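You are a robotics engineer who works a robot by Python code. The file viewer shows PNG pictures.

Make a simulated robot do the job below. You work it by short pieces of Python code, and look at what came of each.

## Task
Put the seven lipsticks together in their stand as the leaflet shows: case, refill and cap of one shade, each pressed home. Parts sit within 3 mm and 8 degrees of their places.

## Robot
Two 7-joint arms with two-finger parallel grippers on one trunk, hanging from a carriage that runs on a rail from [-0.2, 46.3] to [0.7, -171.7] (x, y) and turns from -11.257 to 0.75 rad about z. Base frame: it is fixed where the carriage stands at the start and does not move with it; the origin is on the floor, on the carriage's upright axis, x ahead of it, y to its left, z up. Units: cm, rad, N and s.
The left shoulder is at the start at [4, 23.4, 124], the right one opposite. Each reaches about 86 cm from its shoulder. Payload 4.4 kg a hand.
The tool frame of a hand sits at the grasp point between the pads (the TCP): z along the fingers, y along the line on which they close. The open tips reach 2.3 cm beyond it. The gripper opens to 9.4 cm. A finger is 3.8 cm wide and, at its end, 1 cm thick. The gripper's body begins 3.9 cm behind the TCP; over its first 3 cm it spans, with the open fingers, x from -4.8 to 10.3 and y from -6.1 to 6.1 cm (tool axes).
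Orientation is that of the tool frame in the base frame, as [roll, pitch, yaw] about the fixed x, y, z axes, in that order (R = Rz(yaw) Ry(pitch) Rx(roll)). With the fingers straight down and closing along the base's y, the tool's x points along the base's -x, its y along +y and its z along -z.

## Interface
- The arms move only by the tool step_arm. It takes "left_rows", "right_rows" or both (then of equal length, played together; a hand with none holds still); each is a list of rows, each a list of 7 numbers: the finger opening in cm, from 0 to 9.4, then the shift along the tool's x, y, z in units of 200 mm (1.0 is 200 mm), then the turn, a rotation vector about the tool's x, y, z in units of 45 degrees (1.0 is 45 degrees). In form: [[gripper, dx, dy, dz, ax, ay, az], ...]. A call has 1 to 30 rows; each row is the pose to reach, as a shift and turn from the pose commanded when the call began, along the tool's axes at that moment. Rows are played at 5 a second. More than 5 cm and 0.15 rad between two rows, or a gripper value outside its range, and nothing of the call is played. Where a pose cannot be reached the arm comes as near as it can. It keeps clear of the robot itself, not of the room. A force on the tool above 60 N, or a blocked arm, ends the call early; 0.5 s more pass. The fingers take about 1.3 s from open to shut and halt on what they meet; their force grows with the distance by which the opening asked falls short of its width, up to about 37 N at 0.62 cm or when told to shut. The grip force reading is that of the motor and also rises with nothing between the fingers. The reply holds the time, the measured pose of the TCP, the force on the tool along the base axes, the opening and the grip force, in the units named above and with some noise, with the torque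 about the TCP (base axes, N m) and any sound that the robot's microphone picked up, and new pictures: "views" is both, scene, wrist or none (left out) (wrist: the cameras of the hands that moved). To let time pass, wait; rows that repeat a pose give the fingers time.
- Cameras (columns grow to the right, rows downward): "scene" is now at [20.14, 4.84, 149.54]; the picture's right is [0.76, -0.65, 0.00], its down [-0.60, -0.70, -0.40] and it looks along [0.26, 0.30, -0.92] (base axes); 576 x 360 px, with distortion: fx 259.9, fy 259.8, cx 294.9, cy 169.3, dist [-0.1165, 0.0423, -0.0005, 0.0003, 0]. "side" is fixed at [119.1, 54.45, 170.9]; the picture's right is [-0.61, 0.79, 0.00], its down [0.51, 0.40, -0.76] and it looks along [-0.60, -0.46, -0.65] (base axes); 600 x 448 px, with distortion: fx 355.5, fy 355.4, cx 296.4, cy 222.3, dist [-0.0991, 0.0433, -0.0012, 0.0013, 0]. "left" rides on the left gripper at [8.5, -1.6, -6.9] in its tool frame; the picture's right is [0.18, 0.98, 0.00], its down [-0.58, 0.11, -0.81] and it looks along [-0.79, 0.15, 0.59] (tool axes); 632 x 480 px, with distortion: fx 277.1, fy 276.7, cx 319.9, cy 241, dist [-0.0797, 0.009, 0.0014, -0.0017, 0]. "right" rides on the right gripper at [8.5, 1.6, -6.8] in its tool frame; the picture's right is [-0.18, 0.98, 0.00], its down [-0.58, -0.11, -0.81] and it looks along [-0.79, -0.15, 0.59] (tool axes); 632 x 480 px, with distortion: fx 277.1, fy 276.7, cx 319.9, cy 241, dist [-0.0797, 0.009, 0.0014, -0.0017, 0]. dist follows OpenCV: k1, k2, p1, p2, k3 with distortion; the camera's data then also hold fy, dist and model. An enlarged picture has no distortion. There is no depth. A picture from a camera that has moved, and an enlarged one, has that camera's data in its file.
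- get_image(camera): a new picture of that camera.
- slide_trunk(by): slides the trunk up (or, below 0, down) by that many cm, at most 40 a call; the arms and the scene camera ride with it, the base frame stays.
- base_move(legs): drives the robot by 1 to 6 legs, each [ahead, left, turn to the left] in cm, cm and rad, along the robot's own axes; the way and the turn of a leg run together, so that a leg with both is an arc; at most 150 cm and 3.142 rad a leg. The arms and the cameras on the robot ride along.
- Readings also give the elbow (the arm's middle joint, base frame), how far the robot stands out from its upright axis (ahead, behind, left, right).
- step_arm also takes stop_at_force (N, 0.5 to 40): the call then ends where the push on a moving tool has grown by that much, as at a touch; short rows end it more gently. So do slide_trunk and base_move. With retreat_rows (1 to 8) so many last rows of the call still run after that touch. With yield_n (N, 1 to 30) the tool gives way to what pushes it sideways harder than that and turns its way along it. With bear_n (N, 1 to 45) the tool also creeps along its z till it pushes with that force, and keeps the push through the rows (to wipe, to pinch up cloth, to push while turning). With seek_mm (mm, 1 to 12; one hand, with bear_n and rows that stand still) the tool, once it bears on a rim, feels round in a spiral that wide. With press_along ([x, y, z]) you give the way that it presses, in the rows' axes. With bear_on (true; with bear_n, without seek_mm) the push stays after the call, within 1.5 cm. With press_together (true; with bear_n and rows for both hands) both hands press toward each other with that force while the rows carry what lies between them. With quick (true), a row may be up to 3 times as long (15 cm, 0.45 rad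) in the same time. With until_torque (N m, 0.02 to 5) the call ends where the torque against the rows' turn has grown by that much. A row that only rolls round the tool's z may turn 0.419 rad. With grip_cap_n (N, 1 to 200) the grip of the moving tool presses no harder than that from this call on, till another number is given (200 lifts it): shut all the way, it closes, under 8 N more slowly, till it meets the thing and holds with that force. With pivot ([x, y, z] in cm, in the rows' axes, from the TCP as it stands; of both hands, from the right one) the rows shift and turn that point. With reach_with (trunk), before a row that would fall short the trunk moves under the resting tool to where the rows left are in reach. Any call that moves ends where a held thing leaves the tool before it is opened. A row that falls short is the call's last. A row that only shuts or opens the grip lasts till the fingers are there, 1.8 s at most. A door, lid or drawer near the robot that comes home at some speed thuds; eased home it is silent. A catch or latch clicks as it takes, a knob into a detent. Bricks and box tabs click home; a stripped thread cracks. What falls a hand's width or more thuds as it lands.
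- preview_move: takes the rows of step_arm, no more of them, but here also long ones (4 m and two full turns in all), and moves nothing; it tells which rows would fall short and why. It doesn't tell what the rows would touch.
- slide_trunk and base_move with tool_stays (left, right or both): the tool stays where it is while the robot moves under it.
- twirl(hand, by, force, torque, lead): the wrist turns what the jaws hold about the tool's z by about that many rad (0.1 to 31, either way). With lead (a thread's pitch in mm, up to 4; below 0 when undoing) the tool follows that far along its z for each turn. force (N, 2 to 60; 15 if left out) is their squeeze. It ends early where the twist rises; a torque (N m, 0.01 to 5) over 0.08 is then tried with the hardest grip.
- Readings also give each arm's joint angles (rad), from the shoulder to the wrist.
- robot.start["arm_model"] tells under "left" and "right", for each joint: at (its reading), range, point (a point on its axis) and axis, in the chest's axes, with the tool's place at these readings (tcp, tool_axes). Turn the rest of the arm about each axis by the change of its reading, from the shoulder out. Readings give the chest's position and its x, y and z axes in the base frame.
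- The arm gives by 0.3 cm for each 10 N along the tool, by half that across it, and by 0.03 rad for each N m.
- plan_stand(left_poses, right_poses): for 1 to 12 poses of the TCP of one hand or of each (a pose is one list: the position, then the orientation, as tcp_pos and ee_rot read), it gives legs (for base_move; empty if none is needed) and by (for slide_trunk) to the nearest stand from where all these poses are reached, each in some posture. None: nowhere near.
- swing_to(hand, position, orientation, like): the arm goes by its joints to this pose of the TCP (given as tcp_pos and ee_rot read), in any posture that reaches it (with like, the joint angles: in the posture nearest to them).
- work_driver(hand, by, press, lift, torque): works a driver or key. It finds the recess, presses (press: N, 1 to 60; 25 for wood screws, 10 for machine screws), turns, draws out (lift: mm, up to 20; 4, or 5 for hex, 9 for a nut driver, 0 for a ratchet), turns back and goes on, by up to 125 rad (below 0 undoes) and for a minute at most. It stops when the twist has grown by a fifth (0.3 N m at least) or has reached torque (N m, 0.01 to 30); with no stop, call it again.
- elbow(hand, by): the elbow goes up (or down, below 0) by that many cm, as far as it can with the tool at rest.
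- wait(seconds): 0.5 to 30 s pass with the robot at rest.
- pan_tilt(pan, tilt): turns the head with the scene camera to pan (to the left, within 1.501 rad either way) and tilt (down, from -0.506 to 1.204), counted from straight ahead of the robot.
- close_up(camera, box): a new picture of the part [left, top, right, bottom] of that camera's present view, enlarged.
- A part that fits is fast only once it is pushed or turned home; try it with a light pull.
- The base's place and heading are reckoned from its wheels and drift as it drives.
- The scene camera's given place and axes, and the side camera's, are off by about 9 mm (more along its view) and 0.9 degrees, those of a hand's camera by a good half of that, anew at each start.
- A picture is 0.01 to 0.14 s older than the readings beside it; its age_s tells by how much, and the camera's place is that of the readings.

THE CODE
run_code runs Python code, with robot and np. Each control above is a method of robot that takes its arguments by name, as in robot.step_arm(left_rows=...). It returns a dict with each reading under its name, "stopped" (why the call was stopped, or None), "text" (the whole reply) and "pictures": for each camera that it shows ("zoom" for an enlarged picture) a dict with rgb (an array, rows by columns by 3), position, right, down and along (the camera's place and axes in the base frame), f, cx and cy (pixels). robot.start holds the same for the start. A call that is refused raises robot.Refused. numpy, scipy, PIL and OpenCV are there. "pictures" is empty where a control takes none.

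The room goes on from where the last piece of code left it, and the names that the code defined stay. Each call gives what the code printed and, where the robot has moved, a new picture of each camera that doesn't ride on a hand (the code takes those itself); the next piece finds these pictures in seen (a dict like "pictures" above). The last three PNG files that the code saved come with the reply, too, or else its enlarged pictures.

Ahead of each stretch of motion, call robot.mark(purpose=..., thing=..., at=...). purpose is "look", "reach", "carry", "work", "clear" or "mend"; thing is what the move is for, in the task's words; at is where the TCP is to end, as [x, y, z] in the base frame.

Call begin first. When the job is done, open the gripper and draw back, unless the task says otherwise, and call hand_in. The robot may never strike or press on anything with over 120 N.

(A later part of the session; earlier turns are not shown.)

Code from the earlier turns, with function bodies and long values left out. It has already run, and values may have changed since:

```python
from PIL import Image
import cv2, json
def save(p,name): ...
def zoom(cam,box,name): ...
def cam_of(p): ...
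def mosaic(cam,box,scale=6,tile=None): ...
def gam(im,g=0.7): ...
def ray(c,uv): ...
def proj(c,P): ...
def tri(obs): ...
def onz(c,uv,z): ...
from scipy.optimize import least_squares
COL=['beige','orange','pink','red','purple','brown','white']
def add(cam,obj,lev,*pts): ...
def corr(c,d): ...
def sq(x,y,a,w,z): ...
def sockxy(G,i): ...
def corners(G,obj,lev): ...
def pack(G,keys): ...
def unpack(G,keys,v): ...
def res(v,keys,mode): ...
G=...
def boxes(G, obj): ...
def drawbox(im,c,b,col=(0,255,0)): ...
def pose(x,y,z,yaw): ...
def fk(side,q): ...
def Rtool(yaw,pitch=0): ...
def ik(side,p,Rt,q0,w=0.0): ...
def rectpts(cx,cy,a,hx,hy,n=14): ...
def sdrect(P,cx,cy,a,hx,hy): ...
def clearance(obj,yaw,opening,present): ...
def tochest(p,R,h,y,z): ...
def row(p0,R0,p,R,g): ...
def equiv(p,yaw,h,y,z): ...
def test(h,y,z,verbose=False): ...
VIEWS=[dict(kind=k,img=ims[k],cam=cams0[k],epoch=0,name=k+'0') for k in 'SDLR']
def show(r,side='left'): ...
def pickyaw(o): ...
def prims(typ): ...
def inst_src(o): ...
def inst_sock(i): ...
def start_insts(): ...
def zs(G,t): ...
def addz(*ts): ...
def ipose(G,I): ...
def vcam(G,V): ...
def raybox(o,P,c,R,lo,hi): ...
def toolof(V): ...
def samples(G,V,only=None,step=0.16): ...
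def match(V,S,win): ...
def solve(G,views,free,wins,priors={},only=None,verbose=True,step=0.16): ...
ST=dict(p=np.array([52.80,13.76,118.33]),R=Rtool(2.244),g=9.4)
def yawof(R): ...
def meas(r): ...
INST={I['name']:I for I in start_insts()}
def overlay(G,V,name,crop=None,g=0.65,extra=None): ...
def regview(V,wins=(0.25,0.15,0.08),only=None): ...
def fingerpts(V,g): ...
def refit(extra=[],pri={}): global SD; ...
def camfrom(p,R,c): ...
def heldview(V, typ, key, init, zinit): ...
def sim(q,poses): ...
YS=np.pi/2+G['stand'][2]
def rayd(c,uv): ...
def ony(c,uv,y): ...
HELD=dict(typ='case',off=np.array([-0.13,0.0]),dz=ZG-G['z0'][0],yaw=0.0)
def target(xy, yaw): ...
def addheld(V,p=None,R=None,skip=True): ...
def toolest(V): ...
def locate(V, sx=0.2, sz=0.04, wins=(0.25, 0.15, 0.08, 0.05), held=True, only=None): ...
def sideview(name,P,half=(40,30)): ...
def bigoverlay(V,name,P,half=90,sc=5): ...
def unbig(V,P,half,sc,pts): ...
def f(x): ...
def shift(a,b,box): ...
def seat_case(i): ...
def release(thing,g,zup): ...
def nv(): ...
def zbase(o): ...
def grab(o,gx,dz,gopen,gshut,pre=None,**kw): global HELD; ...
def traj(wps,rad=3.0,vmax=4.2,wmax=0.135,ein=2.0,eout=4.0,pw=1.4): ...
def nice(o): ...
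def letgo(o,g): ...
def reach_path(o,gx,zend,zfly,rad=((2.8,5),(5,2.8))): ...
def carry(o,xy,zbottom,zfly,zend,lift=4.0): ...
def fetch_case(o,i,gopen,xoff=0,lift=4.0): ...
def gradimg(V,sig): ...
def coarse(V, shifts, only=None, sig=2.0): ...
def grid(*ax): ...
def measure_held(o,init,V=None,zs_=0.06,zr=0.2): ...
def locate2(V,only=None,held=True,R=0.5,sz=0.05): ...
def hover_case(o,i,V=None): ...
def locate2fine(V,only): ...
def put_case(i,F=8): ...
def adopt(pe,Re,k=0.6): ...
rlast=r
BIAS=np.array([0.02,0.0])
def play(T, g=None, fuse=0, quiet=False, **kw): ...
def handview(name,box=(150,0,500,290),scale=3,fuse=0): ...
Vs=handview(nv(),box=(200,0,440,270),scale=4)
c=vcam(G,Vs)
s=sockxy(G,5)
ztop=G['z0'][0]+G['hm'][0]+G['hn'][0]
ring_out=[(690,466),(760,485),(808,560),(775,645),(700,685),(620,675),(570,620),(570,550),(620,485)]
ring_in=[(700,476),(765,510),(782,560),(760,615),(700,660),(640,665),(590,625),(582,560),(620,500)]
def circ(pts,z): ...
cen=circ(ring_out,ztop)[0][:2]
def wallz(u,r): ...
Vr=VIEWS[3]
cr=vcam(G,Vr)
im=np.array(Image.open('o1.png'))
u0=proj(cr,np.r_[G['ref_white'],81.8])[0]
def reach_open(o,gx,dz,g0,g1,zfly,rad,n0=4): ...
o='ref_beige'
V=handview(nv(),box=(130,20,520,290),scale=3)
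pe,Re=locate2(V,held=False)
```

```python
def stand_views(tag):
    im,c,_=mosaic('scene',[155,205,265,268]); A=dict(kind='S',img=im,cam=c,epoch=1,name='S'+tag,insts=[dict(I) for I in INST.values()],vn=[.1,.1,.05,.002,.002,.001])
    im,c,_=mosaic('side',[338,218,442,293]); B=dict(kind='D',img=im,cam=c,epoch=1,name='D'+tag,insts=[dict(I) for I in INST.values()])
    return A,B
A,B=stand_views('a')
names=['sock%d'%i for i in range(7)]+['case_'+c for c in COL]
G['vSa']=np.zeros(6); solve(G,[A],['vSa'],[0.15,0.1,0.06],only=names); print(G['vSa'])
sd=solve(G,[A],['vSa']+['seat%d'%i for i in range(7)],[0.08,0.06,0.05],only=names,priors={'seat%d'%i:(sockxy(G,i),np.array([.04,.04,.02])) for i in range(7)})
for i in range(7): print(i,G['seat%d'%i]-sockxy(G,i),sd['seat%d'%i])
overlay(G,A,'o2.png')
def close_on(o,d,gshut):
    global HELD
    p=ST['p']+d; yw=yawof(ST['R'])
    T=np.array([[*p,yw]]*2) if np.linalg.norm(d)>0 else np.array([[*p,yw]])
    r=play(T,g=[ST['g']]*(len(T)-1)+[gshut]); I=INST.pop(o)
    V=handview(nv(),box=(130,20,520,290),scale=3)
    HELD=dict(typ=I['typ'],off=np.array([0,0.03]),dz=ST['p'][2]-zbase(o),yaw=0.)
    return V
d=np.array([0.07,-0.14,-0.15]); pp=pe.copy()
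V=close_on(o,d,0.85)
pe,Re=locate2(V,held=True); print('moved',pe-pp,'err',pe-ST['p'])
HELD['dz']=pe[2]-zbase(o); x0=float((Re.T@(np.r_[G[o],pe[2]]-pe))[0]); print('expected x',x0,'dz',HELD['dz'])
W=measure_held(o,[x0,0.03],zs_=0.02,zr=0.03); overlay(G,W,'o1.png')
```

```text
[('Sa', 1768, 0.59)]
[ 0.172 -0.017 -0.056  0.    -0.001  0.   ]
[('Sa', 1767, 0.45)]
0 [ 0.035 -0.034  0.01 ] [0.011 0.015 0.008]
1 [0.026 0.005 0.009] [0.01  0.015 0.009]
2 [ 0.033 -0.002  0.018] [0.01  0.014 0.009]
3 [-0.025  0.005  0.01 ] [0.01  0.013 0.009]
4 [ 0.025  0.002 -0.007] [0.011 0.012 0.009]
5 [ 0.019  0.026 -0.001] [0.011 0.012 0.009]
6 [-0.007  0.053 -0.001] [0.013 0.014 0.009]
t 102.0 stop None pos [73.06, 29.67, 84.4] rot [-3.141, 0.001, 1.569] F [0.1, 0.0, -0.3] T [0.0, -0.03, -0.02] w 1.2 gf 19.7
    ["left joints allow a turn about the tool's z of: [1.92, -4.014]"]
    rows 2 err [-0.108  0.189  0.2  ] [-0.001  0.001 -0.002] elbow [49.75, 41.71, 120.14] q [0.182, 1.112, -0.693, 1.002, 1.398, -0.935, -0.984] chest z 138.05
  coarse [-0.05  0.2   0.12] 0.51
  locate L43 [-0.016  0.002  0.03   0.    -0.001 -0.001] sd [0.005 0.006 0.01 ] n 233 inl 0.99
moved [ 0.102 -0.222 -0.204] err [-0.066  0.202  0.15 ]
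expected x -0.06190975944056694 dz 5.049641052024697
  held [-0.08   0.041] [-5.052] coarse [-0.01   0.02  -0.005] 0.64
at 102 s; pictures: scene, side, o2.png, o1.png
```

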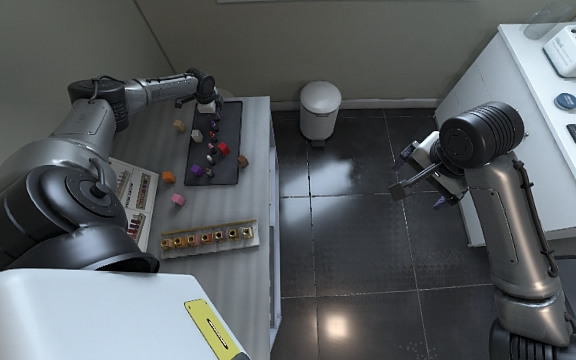

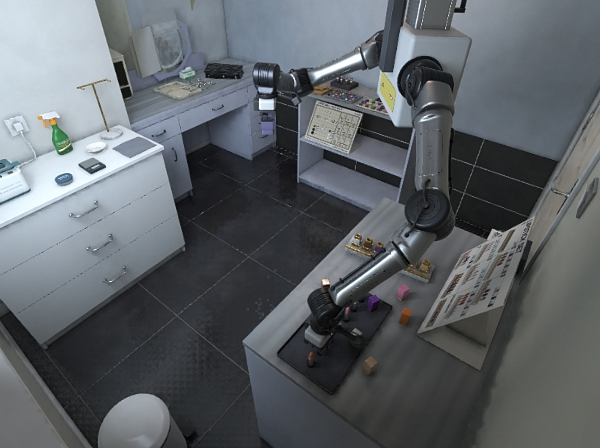

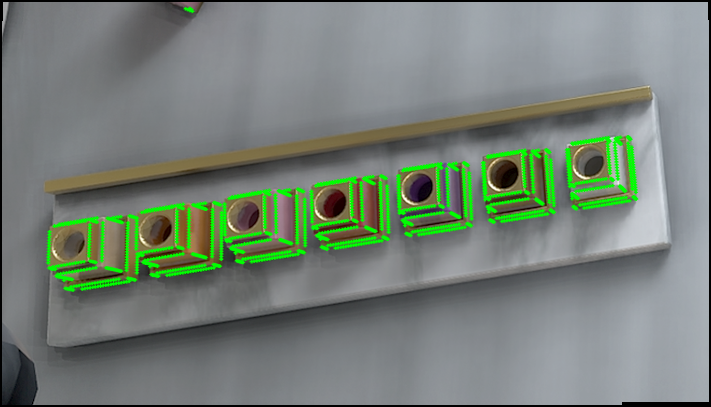

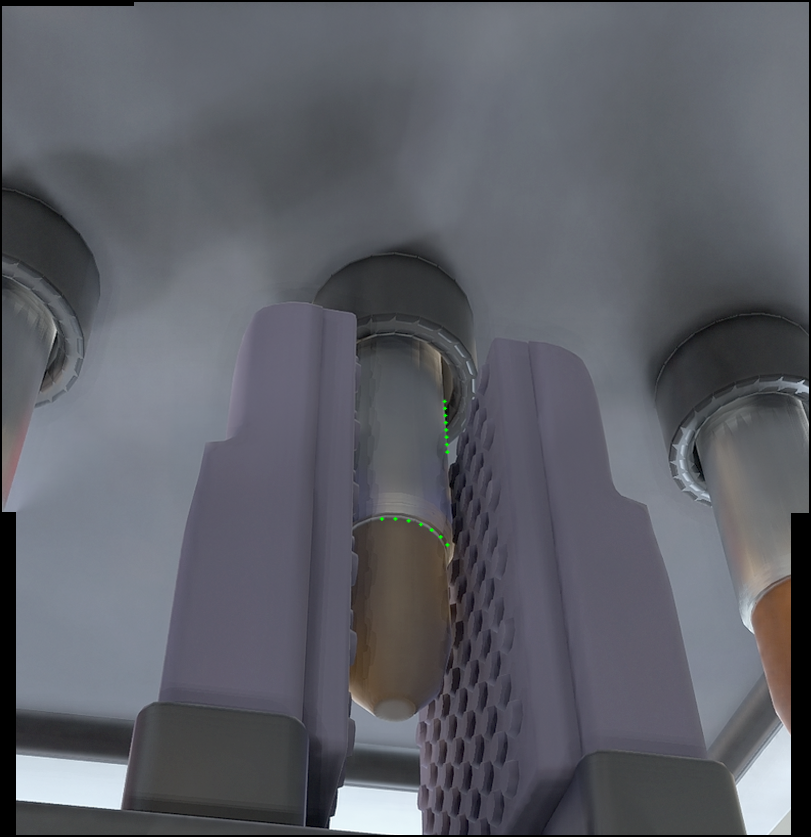

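```python
for i in range(7): G['seat%d'%i][2]=G['stand'][2]+0.5*(G['seat%d'%i][2]-G['stand'][2])
ZN=G['z0'][0]+G['hm'][0]+G['hn'][0]; ZR=ZN-2.4
_prims=prims
def prims(typ):
    if typ=='refh': return [('cyl','wt',{'zero':1},{'ht':1}),('dome','wt',{'ht':1},{'hr':1})]
    if typ=='refs': return [('cyl','wt',{'hbore':1},{'ht':1}),('dome','wt',{'ht':1},{'hr':1})]
    return _prims(typ)
import inspect
def carry(o,xy,zbottom,zfly,zend,lift=4.0,down=2.0):
    t=target(xy,YS); robot.mark(purpose='carry',thing=nice(o),at=[*map(float,t),float(zend+HELD['dz'])])
    zf=zfly+HELD['dz']
    T=traj([[*ST['p'][:2],zf,yawof(ST['R'])],[*t,zf,YS],[*t,zbottom+HELD['dz'],YS]],rad=[(lift,5),(4,down)],eout=5)
    return play(T)
carry('ref_beige',G['seat0'],ZN+0.6,87.3,ZR,lift=3.3,down=1.2)
V=handview(nv(),box=(200,0,440,270),scale=4)
pe,Re=locate2(V,only=['sock0','sock1','sock2','case_beige','case_orange','case_pink']); print('err',pe-ST['p'],'part',G['H'+V['name']],G['H'+V['name']+'z'],'case',G['seat0'])
def heldcirc(V,pe,Re,zs_=(0,0.08),r=0.66):
    P=pe+Re@np.array([HELD['off'][0],-HELD['off'][1],HELD['dz']]); a=np.linspace(0,2*np.pi,30)
    return proj(vcam(G,V),np.concatenate([P+np.c_[r*np.cos(a),r*np.sin(a),np.full(30,z)] for z in zs_]))
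addheld(V,pe,Re,skip=False); overlay(G,V,'o1.png',extra=heldcirc(V,pe,Re,(0,)),crop=(250,250,900,1100))
Vd=sideview('Dx',np.r_[sockxy(G,0)[:2],85]); addheld(Vd,pe,Re,skip=False); bigoverlay(Vd,'o2.png',np.r_[sockxy(G,0)[:2],85],half=60,sc=7)
```

```text
t 105.9 stop None pos [26.35, 40.68, 90.41] rot [-3.136, 0.0, 1.695] F [-0.3, 0.5, -0.3] T [0.01, 0.02, -0.01] w 1.19 gf 20.0
    ["left joints allow a turn about the tool's z of: [4.363, -1.92]"]
    rows 18 err [-0.015 -0.031  0.031] [-0.001  0.006 -0.001] elbow [47.28, 50.73, 129.97] q [-0.417, 1.419, -1.403, 2.281, -0.326, -0.876, 1.206] chest z 138.05
  coarse [-0.1    0.075  0.12 ] 0.68
  locate L45 [ 0.011 -0.018 -0.027 -0.001  0.    -0.   ] sd [0.009 0.015 0.026] n 263 inl 0.96
err [-0.089  0.057  0.093] part [26.243 40.68   1.696] [85.419] case [26.334 40.627  0.13 ]
at 106 s; pictures: scene, side, o1.png, o2.png
```

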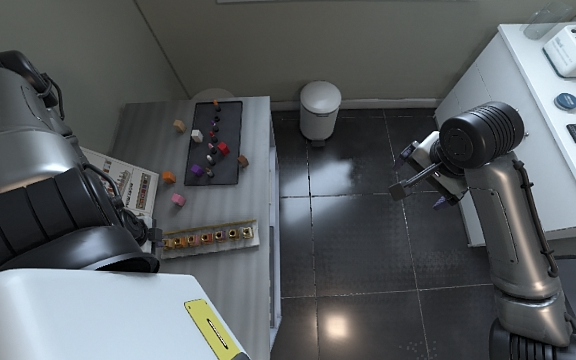

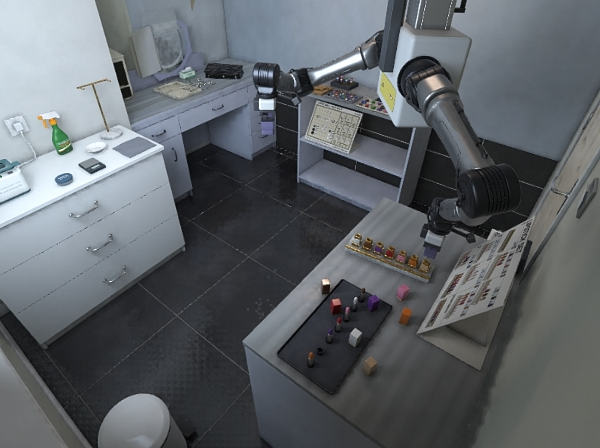

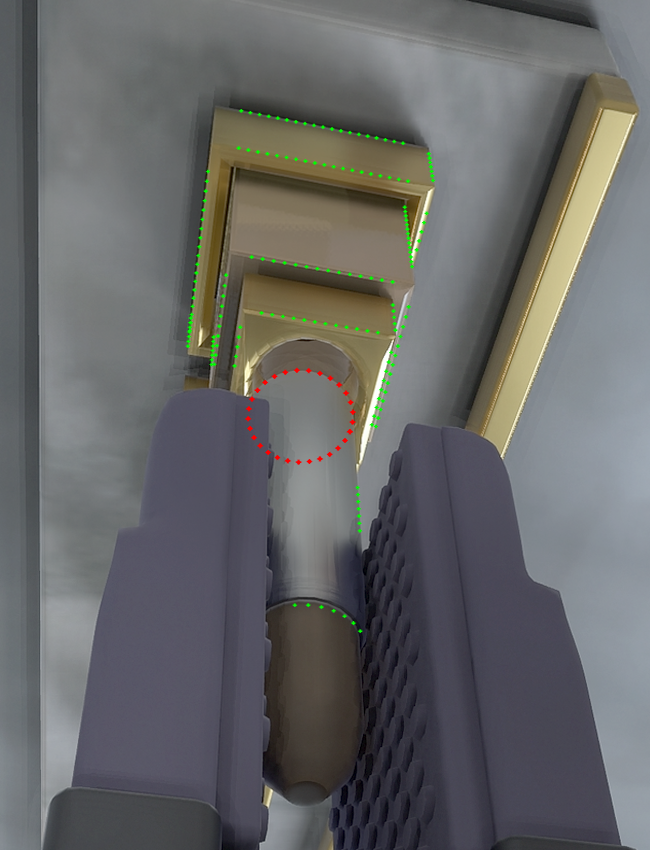

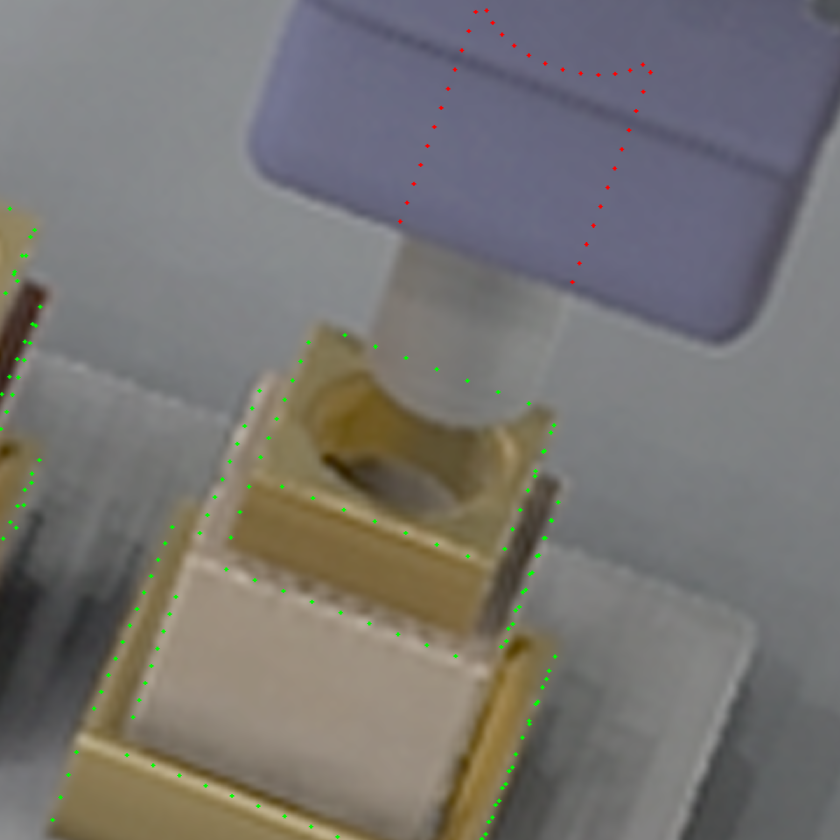

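```python
ST['p']=ST['p']+[-0.045,0.035,0.06]
def insert(xy,zpart_seat,depth,F,over=0.4,thing=None):
    t=target(xy,YS); zseat=zpart_seat+HELD['dz']; z=ST['p'][2]; gap=z-zseat-depth; print('  correction',t-ST['p'][:2],'seat',zseat,'gap',gap)
    zz=([z-0.3*gap,z-0.8*gap] if gap>0.1 else [z]); zz+=list(np.arange(zz[-1]-0.4,zseat+0.35,-0.48))+list(np.arange(zseat+0.1,zseat-over-0.01,-0.25))
    T=np.array([[*t,q,YS] for q in zz])
    r=play(T,stop_at_force=F); zm=r['left_tcp_pos'][2]
    if r['stopped']: ST['p'][2]=zm-r['left_force'][2]/30
    print('  seat error',zm-zseat); return zm-zseat
robot.mark(purpose='work',thing='beige refill',at=[*map(float,target(G['seat0'],YS)),float(ZR+HELD['dz'])])
e=insert(G['seat0'][:2]+BIAS*0.5,ZR,2.4,5); print(rlast['text'])
V1=handview(nv(),box=(200,0,440,270),scale=4); pe,Re=locate2(V1,only=['sock0','sock1','case_beige','case_orange']); print('err',pe-ST['p'],'part',G['H'+V1['name']],G['H'+V1['name']+'z'],ZR)
addheld(V1,pe,Re,skip=False); overlay(G,V1,'o1.png',crop=(250,250,900,1100))
```

```text
correction [ 0.055 -0.035] seat 87.37897054849822 gap 0.6600000000310389
t 108.3 stop stopped in row 9 (left hand): the force on the tool changed by as much as was asked; the commanded pose now lies on the row's line, as far along as the tool got pos [26.27, 40.52, 87.6] rot [3.139, 0.001, 1.697] F [0.0, 1.1, -0.5] T [0.03, 0.0, 0.01] w 1.19 gf 19.9
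    ["left joints allow a turn about the tool's z of: [4.363, -1.92]", 'heard: snap', "stopped in row 9 (left hand): the force on the tool changed by as much as was asked; the commanded pose now lies on the row's line, as far along as the tool got"]
    rows 9 err [-0.105 -0.191  0.621] [-0.001 -0.003  0.001] elbow [46.28, 51.04, 127.54] q [-0.4, 1.349, -1.391, 2.192, -0.302, -0.857, 1.182] chest z 138.04
  seat error 0.22102945150177788
time_s: 108.3
left_tcp_pos: [26.27, 40.52, 87.6]
left_ee_rot: [3.139, 0.001, 1.697]
left_force: [0.0, 1.1, -0.5]
left_wrist_torque: [0.03, 0.0, 0.01]
left_width: 1.19
left_finger_force: 19.9
left_joint angles: [-0.4, 1.349, -1.391, 2.192, -0.302, -0.857, 1.182]
left_elbow: [46.28, 51.04, 127.54]
right_tcp_pos: [32.19, -23.39, 118.23]
right_ee_rot: [-3.141, 0.0, 2.244]
right_force: [0.8, -0.4, -0.4]
right_wrist_torque: [-0.03, 0.02, -0.02]
right_width: 9.37
right_finger_force: 0.1
right_joint angles: [1.091, 0.145, -1.049, 1.662, 1.087, -2.009, 1.279]
right_elbow: [3.35, -32.09, 122.19]
left joints allow a turn about the tool's z of: [4.363, -1.92]
trunk travel left (down, up): [-51.7, 25.3]
robot x, y, heading: [-0.2, 14.09, -0.898]
stands out: [54.1, 15.5, 66.5, 33.2]
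chest position: [-0.06, 14.05, 138.04]
chest axes: [[0.6243, -0.7812, 0.0], [0.7812, 0.6243, 0.0001], [0.0, -0.0001, 1.0]]
head pan, tilt: [0.862, 1.162]
heard: snap
stopped in row 9 (left hand): the force on the tool changed by as much as was asked; the commanded pose now lies on the row's line, as far along as the tool got
  coarse [-0.05 -0.05 -0.12] 0.61
  locate L46 [ 0.021 -0.034 -0.039 -0.     0.    -0.   ] sd [0.01  0.017 0.032] n 128 inl 0.85
err [-0.029 -0.084 -0.159] part [26.315 40.54   1.696] [82.405] 82.32661513118259
at 108 s; pictures: scene, side, o1.png
```

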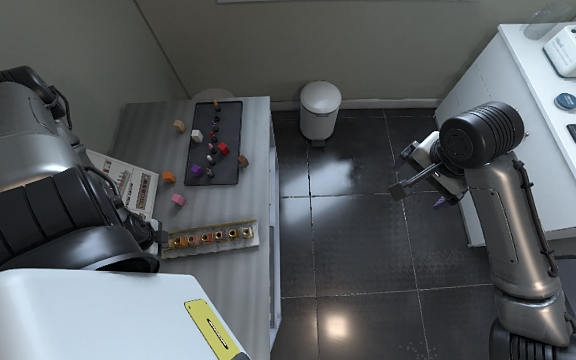

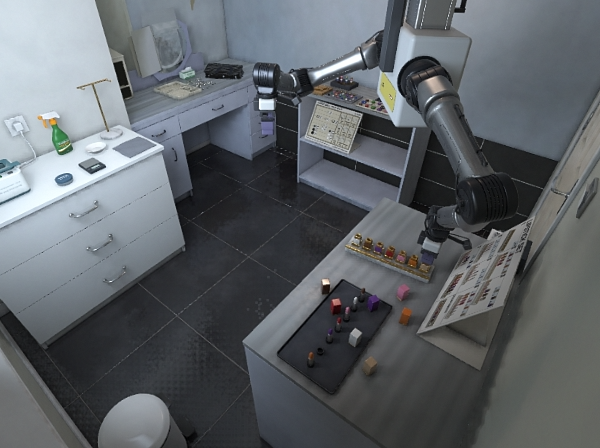

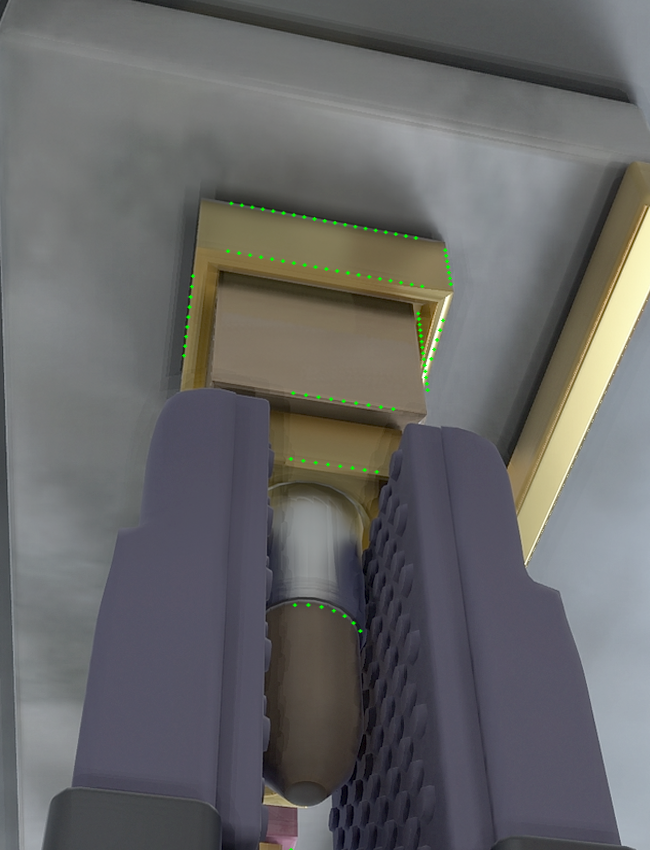

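```python
ST['p'][2]=87.5
def pull(d=0.25):
    x,y,z=ST['p']; r=play(np.array([[x,y,z+d,YS]]),quiet=True); print('  pull',r['left_force'],r['left_tcp_pos'],[l for l in r['text'].split('\n') if 'heard' in l]); return r
r=pull()
V2=handview(nv(),box=(200,0,440,270),scale=4)
print('stand',shift(V1['img'],V2['img'],(440,430,720,520)),'case',shift(V1['img'],V2['img'],(530,620,650,730)),'refill',shift(V1['img'],V2['img'],(520,820,610,900)))
Image.fromarray(np.hstack([gam(V1['img'])[400:950,400:760],gam(V2['img'])[400:950,400:760]])).save('o1.png')
```

```text
pull [-0.1, 0.3, -0.7] [26.41, 40.63, 87.65] []
stand [-0.329 -8.119] case [-0.22   0.093] refill [-0.312 -0.06 ]
at 109 s; pictures: scene, side, o1.png
```

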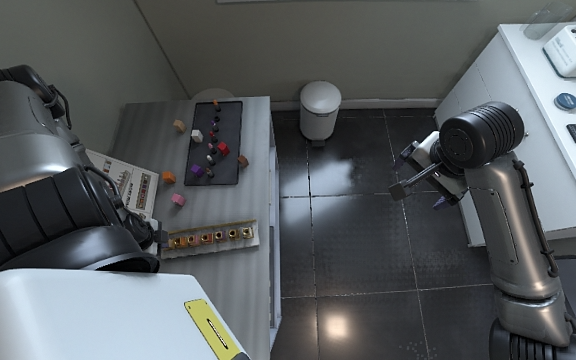

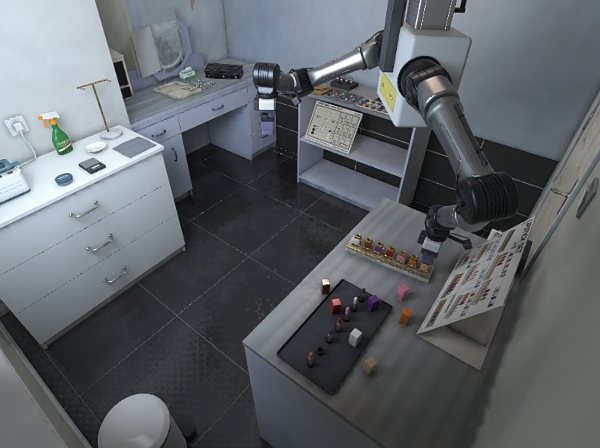

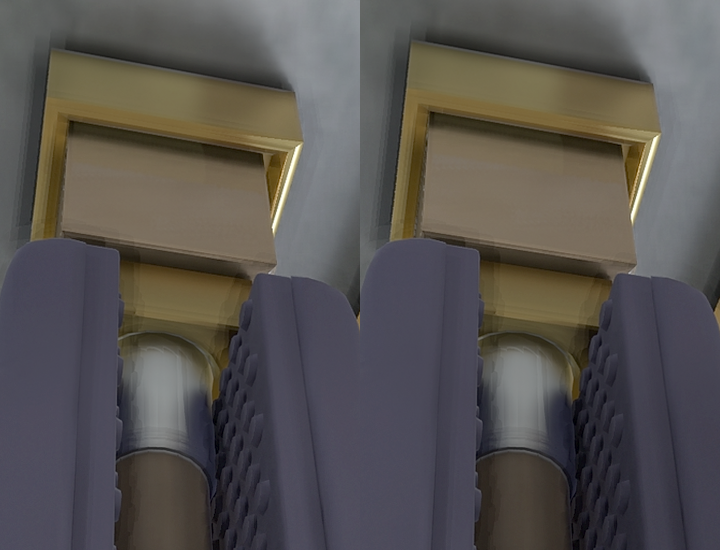

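```python
x,y,z=ST['p']; r=play(np.array([[x,y,87.45,YS],[x,y,87.15,YS]]))
V3=handview(nv(),box=(200,0,440,270),scale=4)
print('stand',shift(V1['img'],V3['img'],(440,430,720,520)),'case',shift(V1['img'],V3['img'],(530,620,650,730)),'refill',shift(V1['img'],V3['img'],(520,820,610,900)))
Image.fromarray(np.hstack([gam(V1['img'])[400:950,400:760],gam(V3['img'])[400:950,400:760]])).save('o1.png')
```

```text
t 109.4 stop None pos [26.26, 40.67, 87.42] rot [3.137, 0.003, 1.697] F [1.5, 0.1, 6.6] T [0.02, -0.05, -0.01] w 1.19 gf 19.8
    ["left joints allow a turn about the tool's z of: [4.363, -1.92]"]
    rows 2 err [-0.115 -0.041  0.27 ] [-0.002 -0.005  0.001] elbow [46.3, 51.14, 127.38] q [-0.403, 1.346, -1.389, 2.19, -0.305, -0.859, 1.183] chest z 138.06
stand [-2.319  7.798] case [-0.222 -0.043] refill [-0.064 -0.02 ]
at 109 s; pictures: scene, side, o1.png
```

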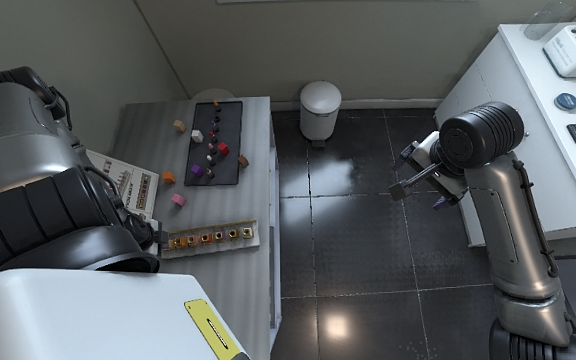

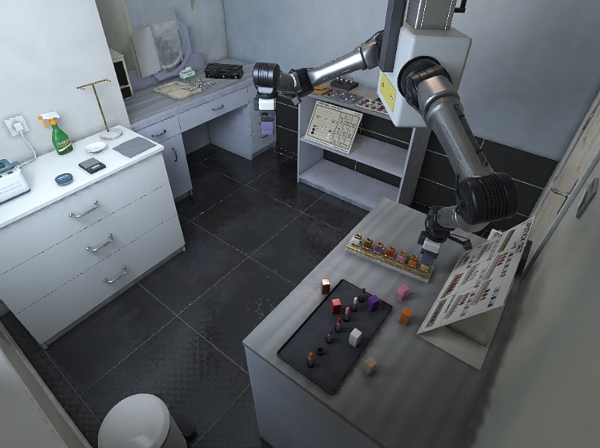

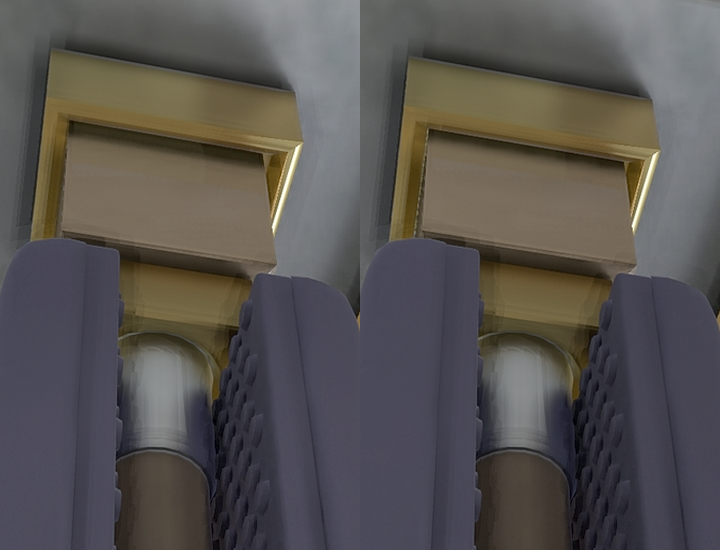

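```python
def seat_ref(i):
    INST['ref_'+COL[i]]=dict(name='ref_'+COL[i],typ='refs',key='seat%d'%i,k=0,z={'z0':1,'hm':1,'hn':1,'hbore':-1},nobottom=True)
def comp(xy): return np.array([-0.07,0.18,0.15])*(xy[0]-28)/45
def letgo(o,g,z=None):
    x,y,z0=ST['p']; z=z0 if z is None else z; robot.mark(purpose='clear',thing=nice(o),at=[float(x),float(y),float(z)])
    r=play(np.array([[x,y,z,yawof(ST['R'])]]),g=g,quiet=True); print('  let go',r['left_width'],r['left_force'])
def take(o,dz,gopen,gshut,zfly,rad,xoff=0.,g0=None,n0=0):
    global HELD
    yw=pickyaw(o); gx=G[o][:2]+xoff*np.array([np.cos(yw),np.sin(yw)]); zg=zbase(o)+dz; e=comp(gx)
    robot.mark(purpose='reach',thing=nice(o),at=[*map(float,gx),float(zg)])
    T=reach_path(o,gx-e[:2],zg-e[2],zfly,rad=rad); T=np.r_[T,T[-1:]]
    r=play(T,g=[g0]*n0+[gopen]*(len(T)-1-n0)+[gshut]); I=INST.pop(o)
    HELD=dict(typ=I['typ'],off=np.array([-xoff,0.03]),dz=dz,yaw=0.)
    return r
def fetch_ref(i,xoff=0.):
    o='ref_'+COL[i]
    take(o,5.05,2.6,0.85,93.2,((2.2,5),(6,4.0)),xoff)
    assert 1.1<rlast['left_width']<1.4
    V=handview(nv(),box=(130,20,520,290),scale=3); V['cam']=dict(V['cam'],pos=V['cam']['pos']+comp(G[o]))
    pe,Re=locate2(V,held=True,R=0.35); print('  err',pe-ST['p'],'comp',comp(G[o]))
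    HELD['dz']=pe[2]-zbase(o); x0=float((Re.T@(np.r_[G[o],pe[2]]-pe))[0]); print('  expected x',x0,'dz',HELD['dz'])
    W=measure_held(o,[x0,0.03],zs_=0.02,zr=0.03); overlay(G,V,'o3.png')
    carry(o,G['seat%d'%i],ZN+0.6,87.3,ZR,lift=3.3,down=1.2)
    return hover_ref(i)
def near(i): return [n for j in(i-1,i,i+1) if 0<=j<7 for n in('sock%d'%j,'case_'+COL[j])]
def hover_ref(i):
    V=handview(nv(),box=(200,0,440,270),scale=4)
    pe,Re=locate2(V,only=near(i),R=0.35); print('  err',pe-ST['p'],'part-case',G['H'+V['name']][:2]-G['seat%d'%i][:2],'gap',G['H'+V['name']+'z']-ZN)
    addheld(V,pe,Re,skip=False); overlay(G,V,'o1.png',extra=heldcirc(V,pe,Re,(0,)),crop=(350,0,950,1100))
    Vd=sideview('Dx',np.r_[sockxy(G,i)[:2],85]); addheld(Vd,pe,Re,skip=False); Vd['insts'][-1]['typ']='refh' if HELD['typ']=='ref' else HELD['typ']
    bigoverlay(Vd,'o2.png',np.r_[sockxy(G,i)[:2],85],half=50,sc=6)
    return V,pe,Re
ST['p']=ST['p']+[-0.03,-0.02,0.01]
letgo('ref_beige',2.6,87.38); seat_ref(0)
V,pe,Re=fetch_ref(1)
```

```text
let go 2.61 [0.1, -0.3, 0.1]
t 115.3 stop None pos [77.82, 29.29, 84.33] rot [3.137, 0.0, 1.573] F [0.0, 1.3, -0.4] T [0.01, 0.01, -0.01] w 1.21 gf 20.3
    ["left joints allow a turn about the tool's z of: [1.745, -4.363]"]
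    rows 21 err [ 0.015 -0.15   0.146] [ 0.    -0.005  0.002] elbow [50.36, 35.85, 117.12] q [0.354, 0.949, -0.532, 0.651, 1.267, -1.058, -1.237] chest z 138.05
  coarse [ 0.15 -0.2  -0.06] 0.51
  locate L49 [0.006 0.012 0.022 0.    0.    0.001] sd [0.009 0.014 0.022] n 77 inl 0.96
  err [0.079 0.01  0.127] comp [-0.077  0.199  0.166]
  expected x 0.188525570251878 dz 5.01151248588701
  held [0.134 0.041] [-5.014] coarse [-0.05   0.02  -0.005] 0.66
t 119.5 stop None pos [27.16, 36.38, 90.43] rot [3.141, -0.002, 1.694] F [0.3, -0.6, -0.1] T [0.0, 0.01, -0.06] w 1.21 gf 20.2
    ["left joints allow a turn about the tool's z of: [4.189, -2.269]"]
    rows 19 err [0.251 0.016 0.089] [ 0.002 -0.    -0.002] elbow [45.74, 51.79, 128.53] q [-0.583, 1.36, -1.086, 2.323, -0.134, -0.934, 1.004] chest z 138.1
  coarse [ 0.2    0.025 -0.06 ] 0.64
  locate L51 [ 0.008 -0.019 -0.062  0.     0.001 -0.002] sd [0.007 0.007 0.016] n 375 inl 0.88
  err [ 0.208  0.006 -0.122] part-case [0.203 0.006] gap [0.478]
at 120 s; pictures: scene, side, o3.png, o1.png, o2.png
```

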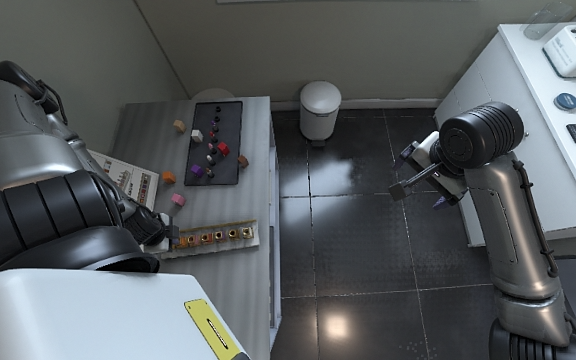

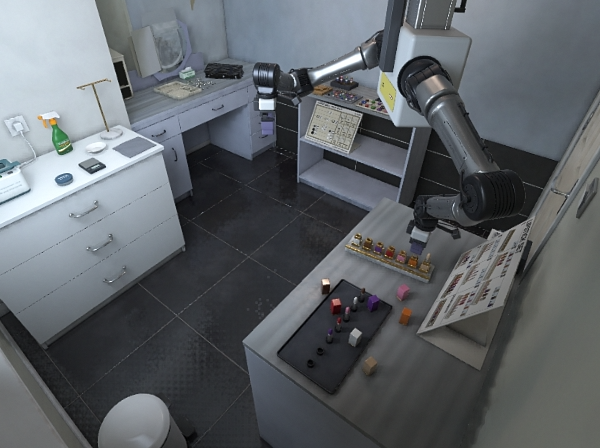

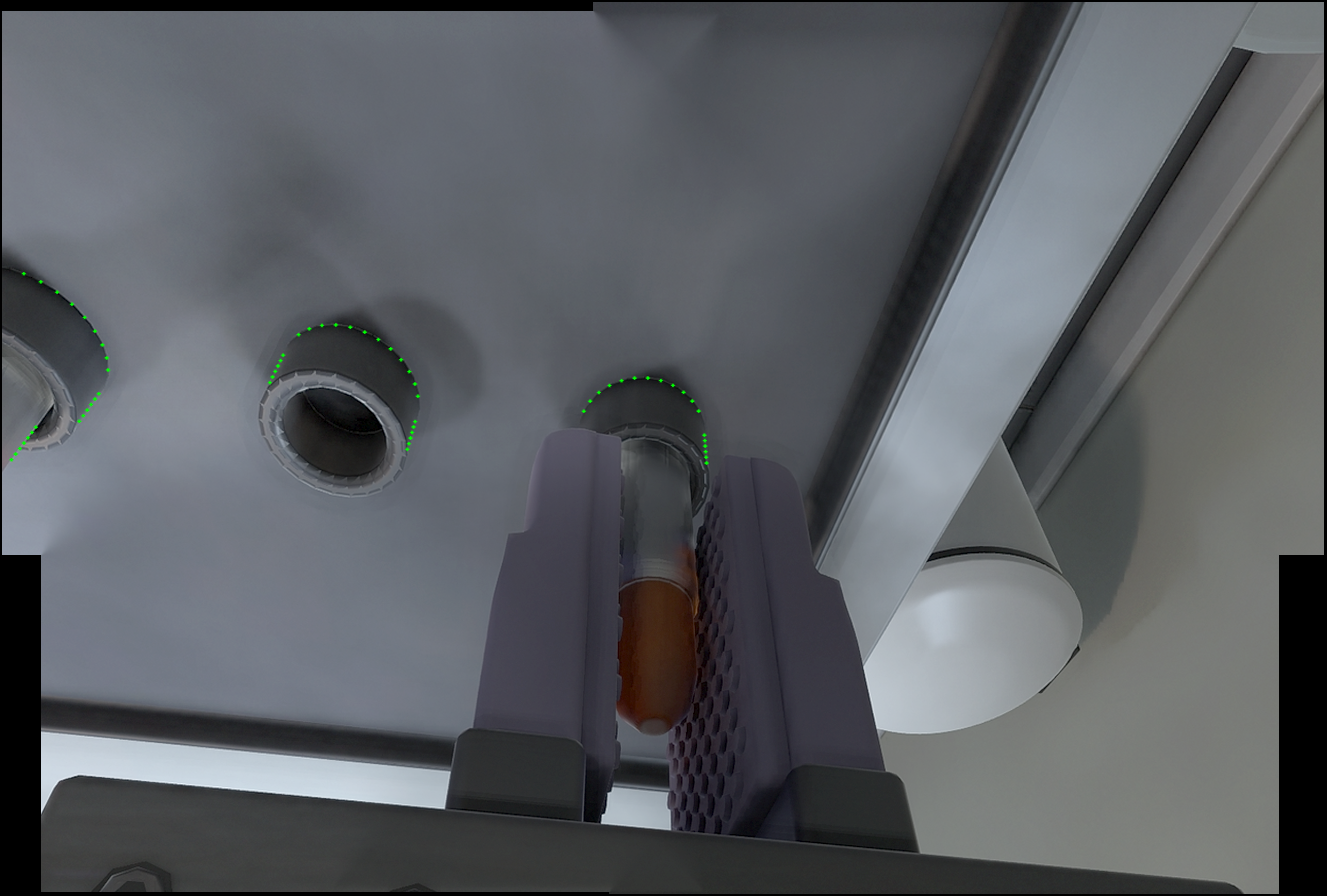

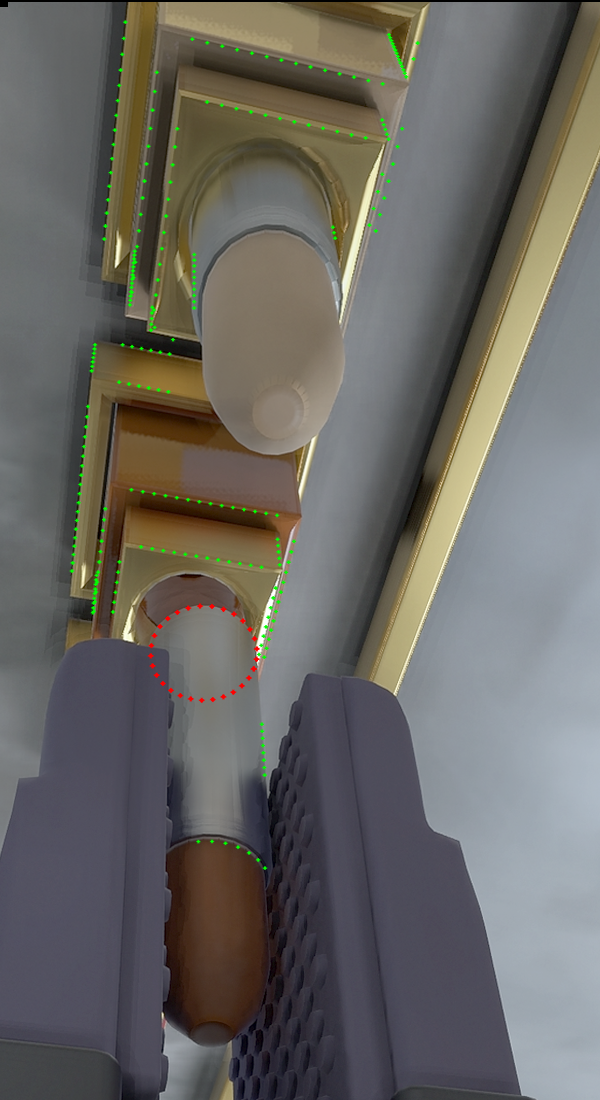

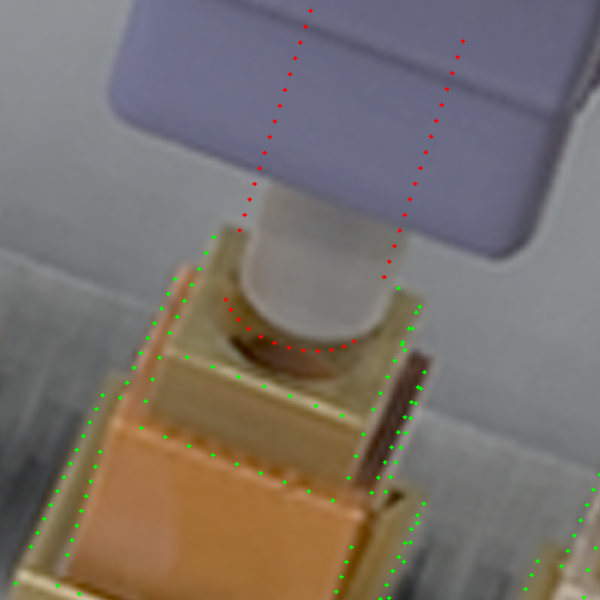

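```python
def heard(r): return [l for l in r['text'].split('\n') if 'heard' in l]
def pullcheck(i,zseat,casebox):
    A=handview(nv(),box=(200,0,440,270),scale=4)
    pull(0.25); B=handview(nv(),box=(200,0,440,270),scale=4)
    def sh(b):
        try: return shift(A['img'],B['img'],b)
        except Exception as ex: return np.array([np.nan,np.nan])
    st=sh((760,150,1050,600)); cs=sh(casebox)
    print('  stand moved',st,'case moved',cs)
    Image.fromarray(np.hstack([gam(A['img'])[300:1100,380:800],gam(B['img'])[300:1100,380:800]])).save('o1.png')
    return A,B
def setdown(zseat):
    x,y,z=ST['p']; r=play(np.array([[x,y,zseat+0.05,YS],[x,y,zseat-0.18,YS]]),quiet=True); F=r['left_force']; print('  set down',F,r['left_tcp_pos'],heard(r))
    return F
HELD['off'][0]=0.175; ST['p']=ST['p']+[0.05,0.02,0]
i=1; robot.mark(purpose='work',thing='orange refill',at=[*map(float,target(G['seat1'],YS)),float(ZR+HELD['dz'])])
e=insert(G['seat1'][:2]+BIAS*0.5,ZR,2.4,7,over=0.4)
if heard(rlast): 
    ST['p'][2]=ZR+HELD['dz']+0.5*e; A,B=pullcheck(1,ZR+HELD['dz'],(480,620,560,720))
```

```text
correction [-0.035 -0.061] seat 87.34083884892323 gap 0.600000000089159
t 122.0 stop stopped in row 9 (left hand): the force on the tool changed by as much as was asked; the commanded pose now lies on the row's line, as far along as the tool got pos [26.87, 36.31, 87.33] rot [3.141, -0.002, 1.694] F [0.3, 0.3, 0.5] T [0.0, -0.02, 0.02] w 1.2 gf 20.0
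    ["left joints allow a turn about the tool's z of: [4.189, -2.618]", 'heard: snap', "stopped in row 9 (left hand): the force on the tool changed by as much as was asked; the commanded pose now lies on the row's line, as far along as the tool got"]
    rows 9 err [-0.055 -0.013  0.389] [ 0.002 -0.    -0.002] elbow [44.78, 51.8, 126.14] q [-0.559, 1.29, -1.084, 2.236, -0.113, -0.906, 0.962] chest z 138.09
  seat error -0.010838848923228284
  pull [0.7, 0.3, 0.2] [26.88, 36.14, 87.72] []
  stand moved [  4.317 -25.913] case moved [-0.054 -0.09 ]
at 123 s; pictures: scene, side, o1.png
```

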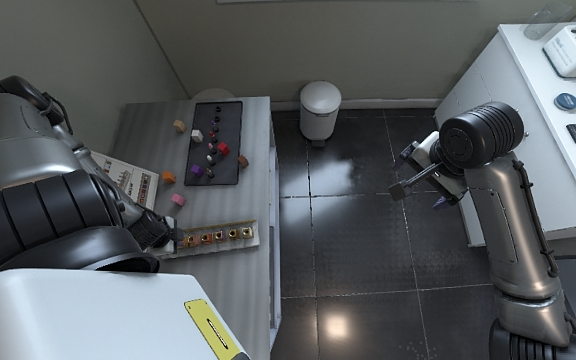

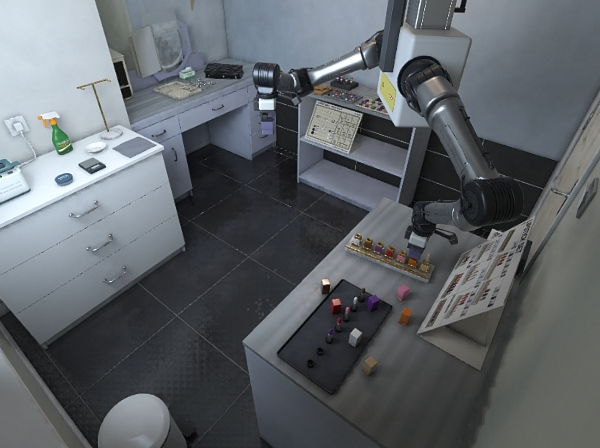

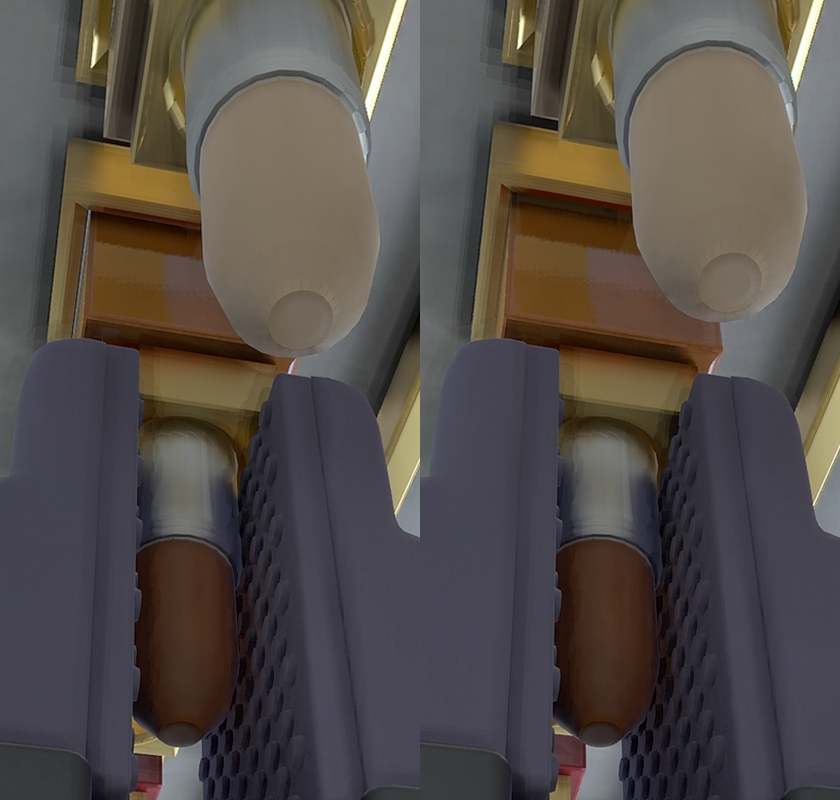

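```python
def comp(xy): return np.array([0.0,0.1,0.14])*(xy[0]-28)/45
def finish(o,i,zpart,g):
    zseat=zpart+HELD['dz']; F=setdown(zseat)
    if F[2]>1.5: ST['p'][2]=0.3*ST['p'][2]+0.7*(zseat-F[2]/30)
    else: print('  NO CONTACT'); 
    ST['p'][:2]-=np.clip(np.array(F[:2])*0.012,-0.04,0.04)
    letgo(o,g,zseat)
ST['p']=ST['p']+[-0.01,-0.04,0]
finish('ref_orange',1,ZR,2.6); seat_ref(1)
V,pe,Re=fetch_ref(2,xoff=0.2)
```

```text
set down [-0.1, -0.6, 2.3] [26.86, 36.31, 87.39] []
  let go 2.6 [0.0, 0.3, 0.5]
t 128.3 stop None pos [59.22, 29.87, 84.52] rot [3.139, -0.002, 1.577] F [0.5, 0.6, -0.7] T [0.01, -0.04, -0.03] w 1.2 gf 20.7
    ["left joints allow a turn about the tool's z of: [2.618, -5.934]"]
    rows 16 err [-0.005  0.165  0.267] [ 0.002 -0.003  0.006] elbow [47.91, 48.25, 125.1] q [-0.271, 1.276, -0.581, 1.585, 1.133, -0.759, -0.414] chest z 138.1
  coarse [-0.    0.1   0.12] 0.54
  locate L54 [-0.008 -0.012 -0.001  0.001 -0.001  0.003] sd [0.004 0.003 0.006] n 536 inl 0.97
  err [-0.008  0.157  0.216] comp [0.    0.069 0.097]
  expected x -0.28785234087294626 dz 5.168911691439291
  held [-0.316  0.019] [-5.166] coarse [-0.03  0.    0.02] 0.44
t 131.4 stop None pos [27.23, 32.56, 90.62] rot [3.138, -0.001, 1.692] F [-0.2, 0.7, -0.4] T [-0.01, 0.03, 0.0] w 1.2 gf 20.6
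    ["left joints allow a turn about the tool's z of: [4.014, -2.793]"]
    rows 14 err [-0.134 -0.066  0.127] [ 0.001 -0.003 -0.004] elbow [44.05, 52.36, 126.02] q [-0.642, 1.281, -0.901, 2.36, 0.007, -1.025, 0.838] chest z 138.1
  coarse [-0.05   0.075 -0.   ] 0.64
  locate L56 [ 0.009  0.003 -0.011 -0.     0.001 -0.001] sd [0.008 0.008 0.016] n 404 inl 0.95
  err [-0.041  0.078 -0.011] part-case [-0.045  0.076] gap [0.589]
at 131 s; pictures: scene, side, o3.png, o1.png, o2.png
```

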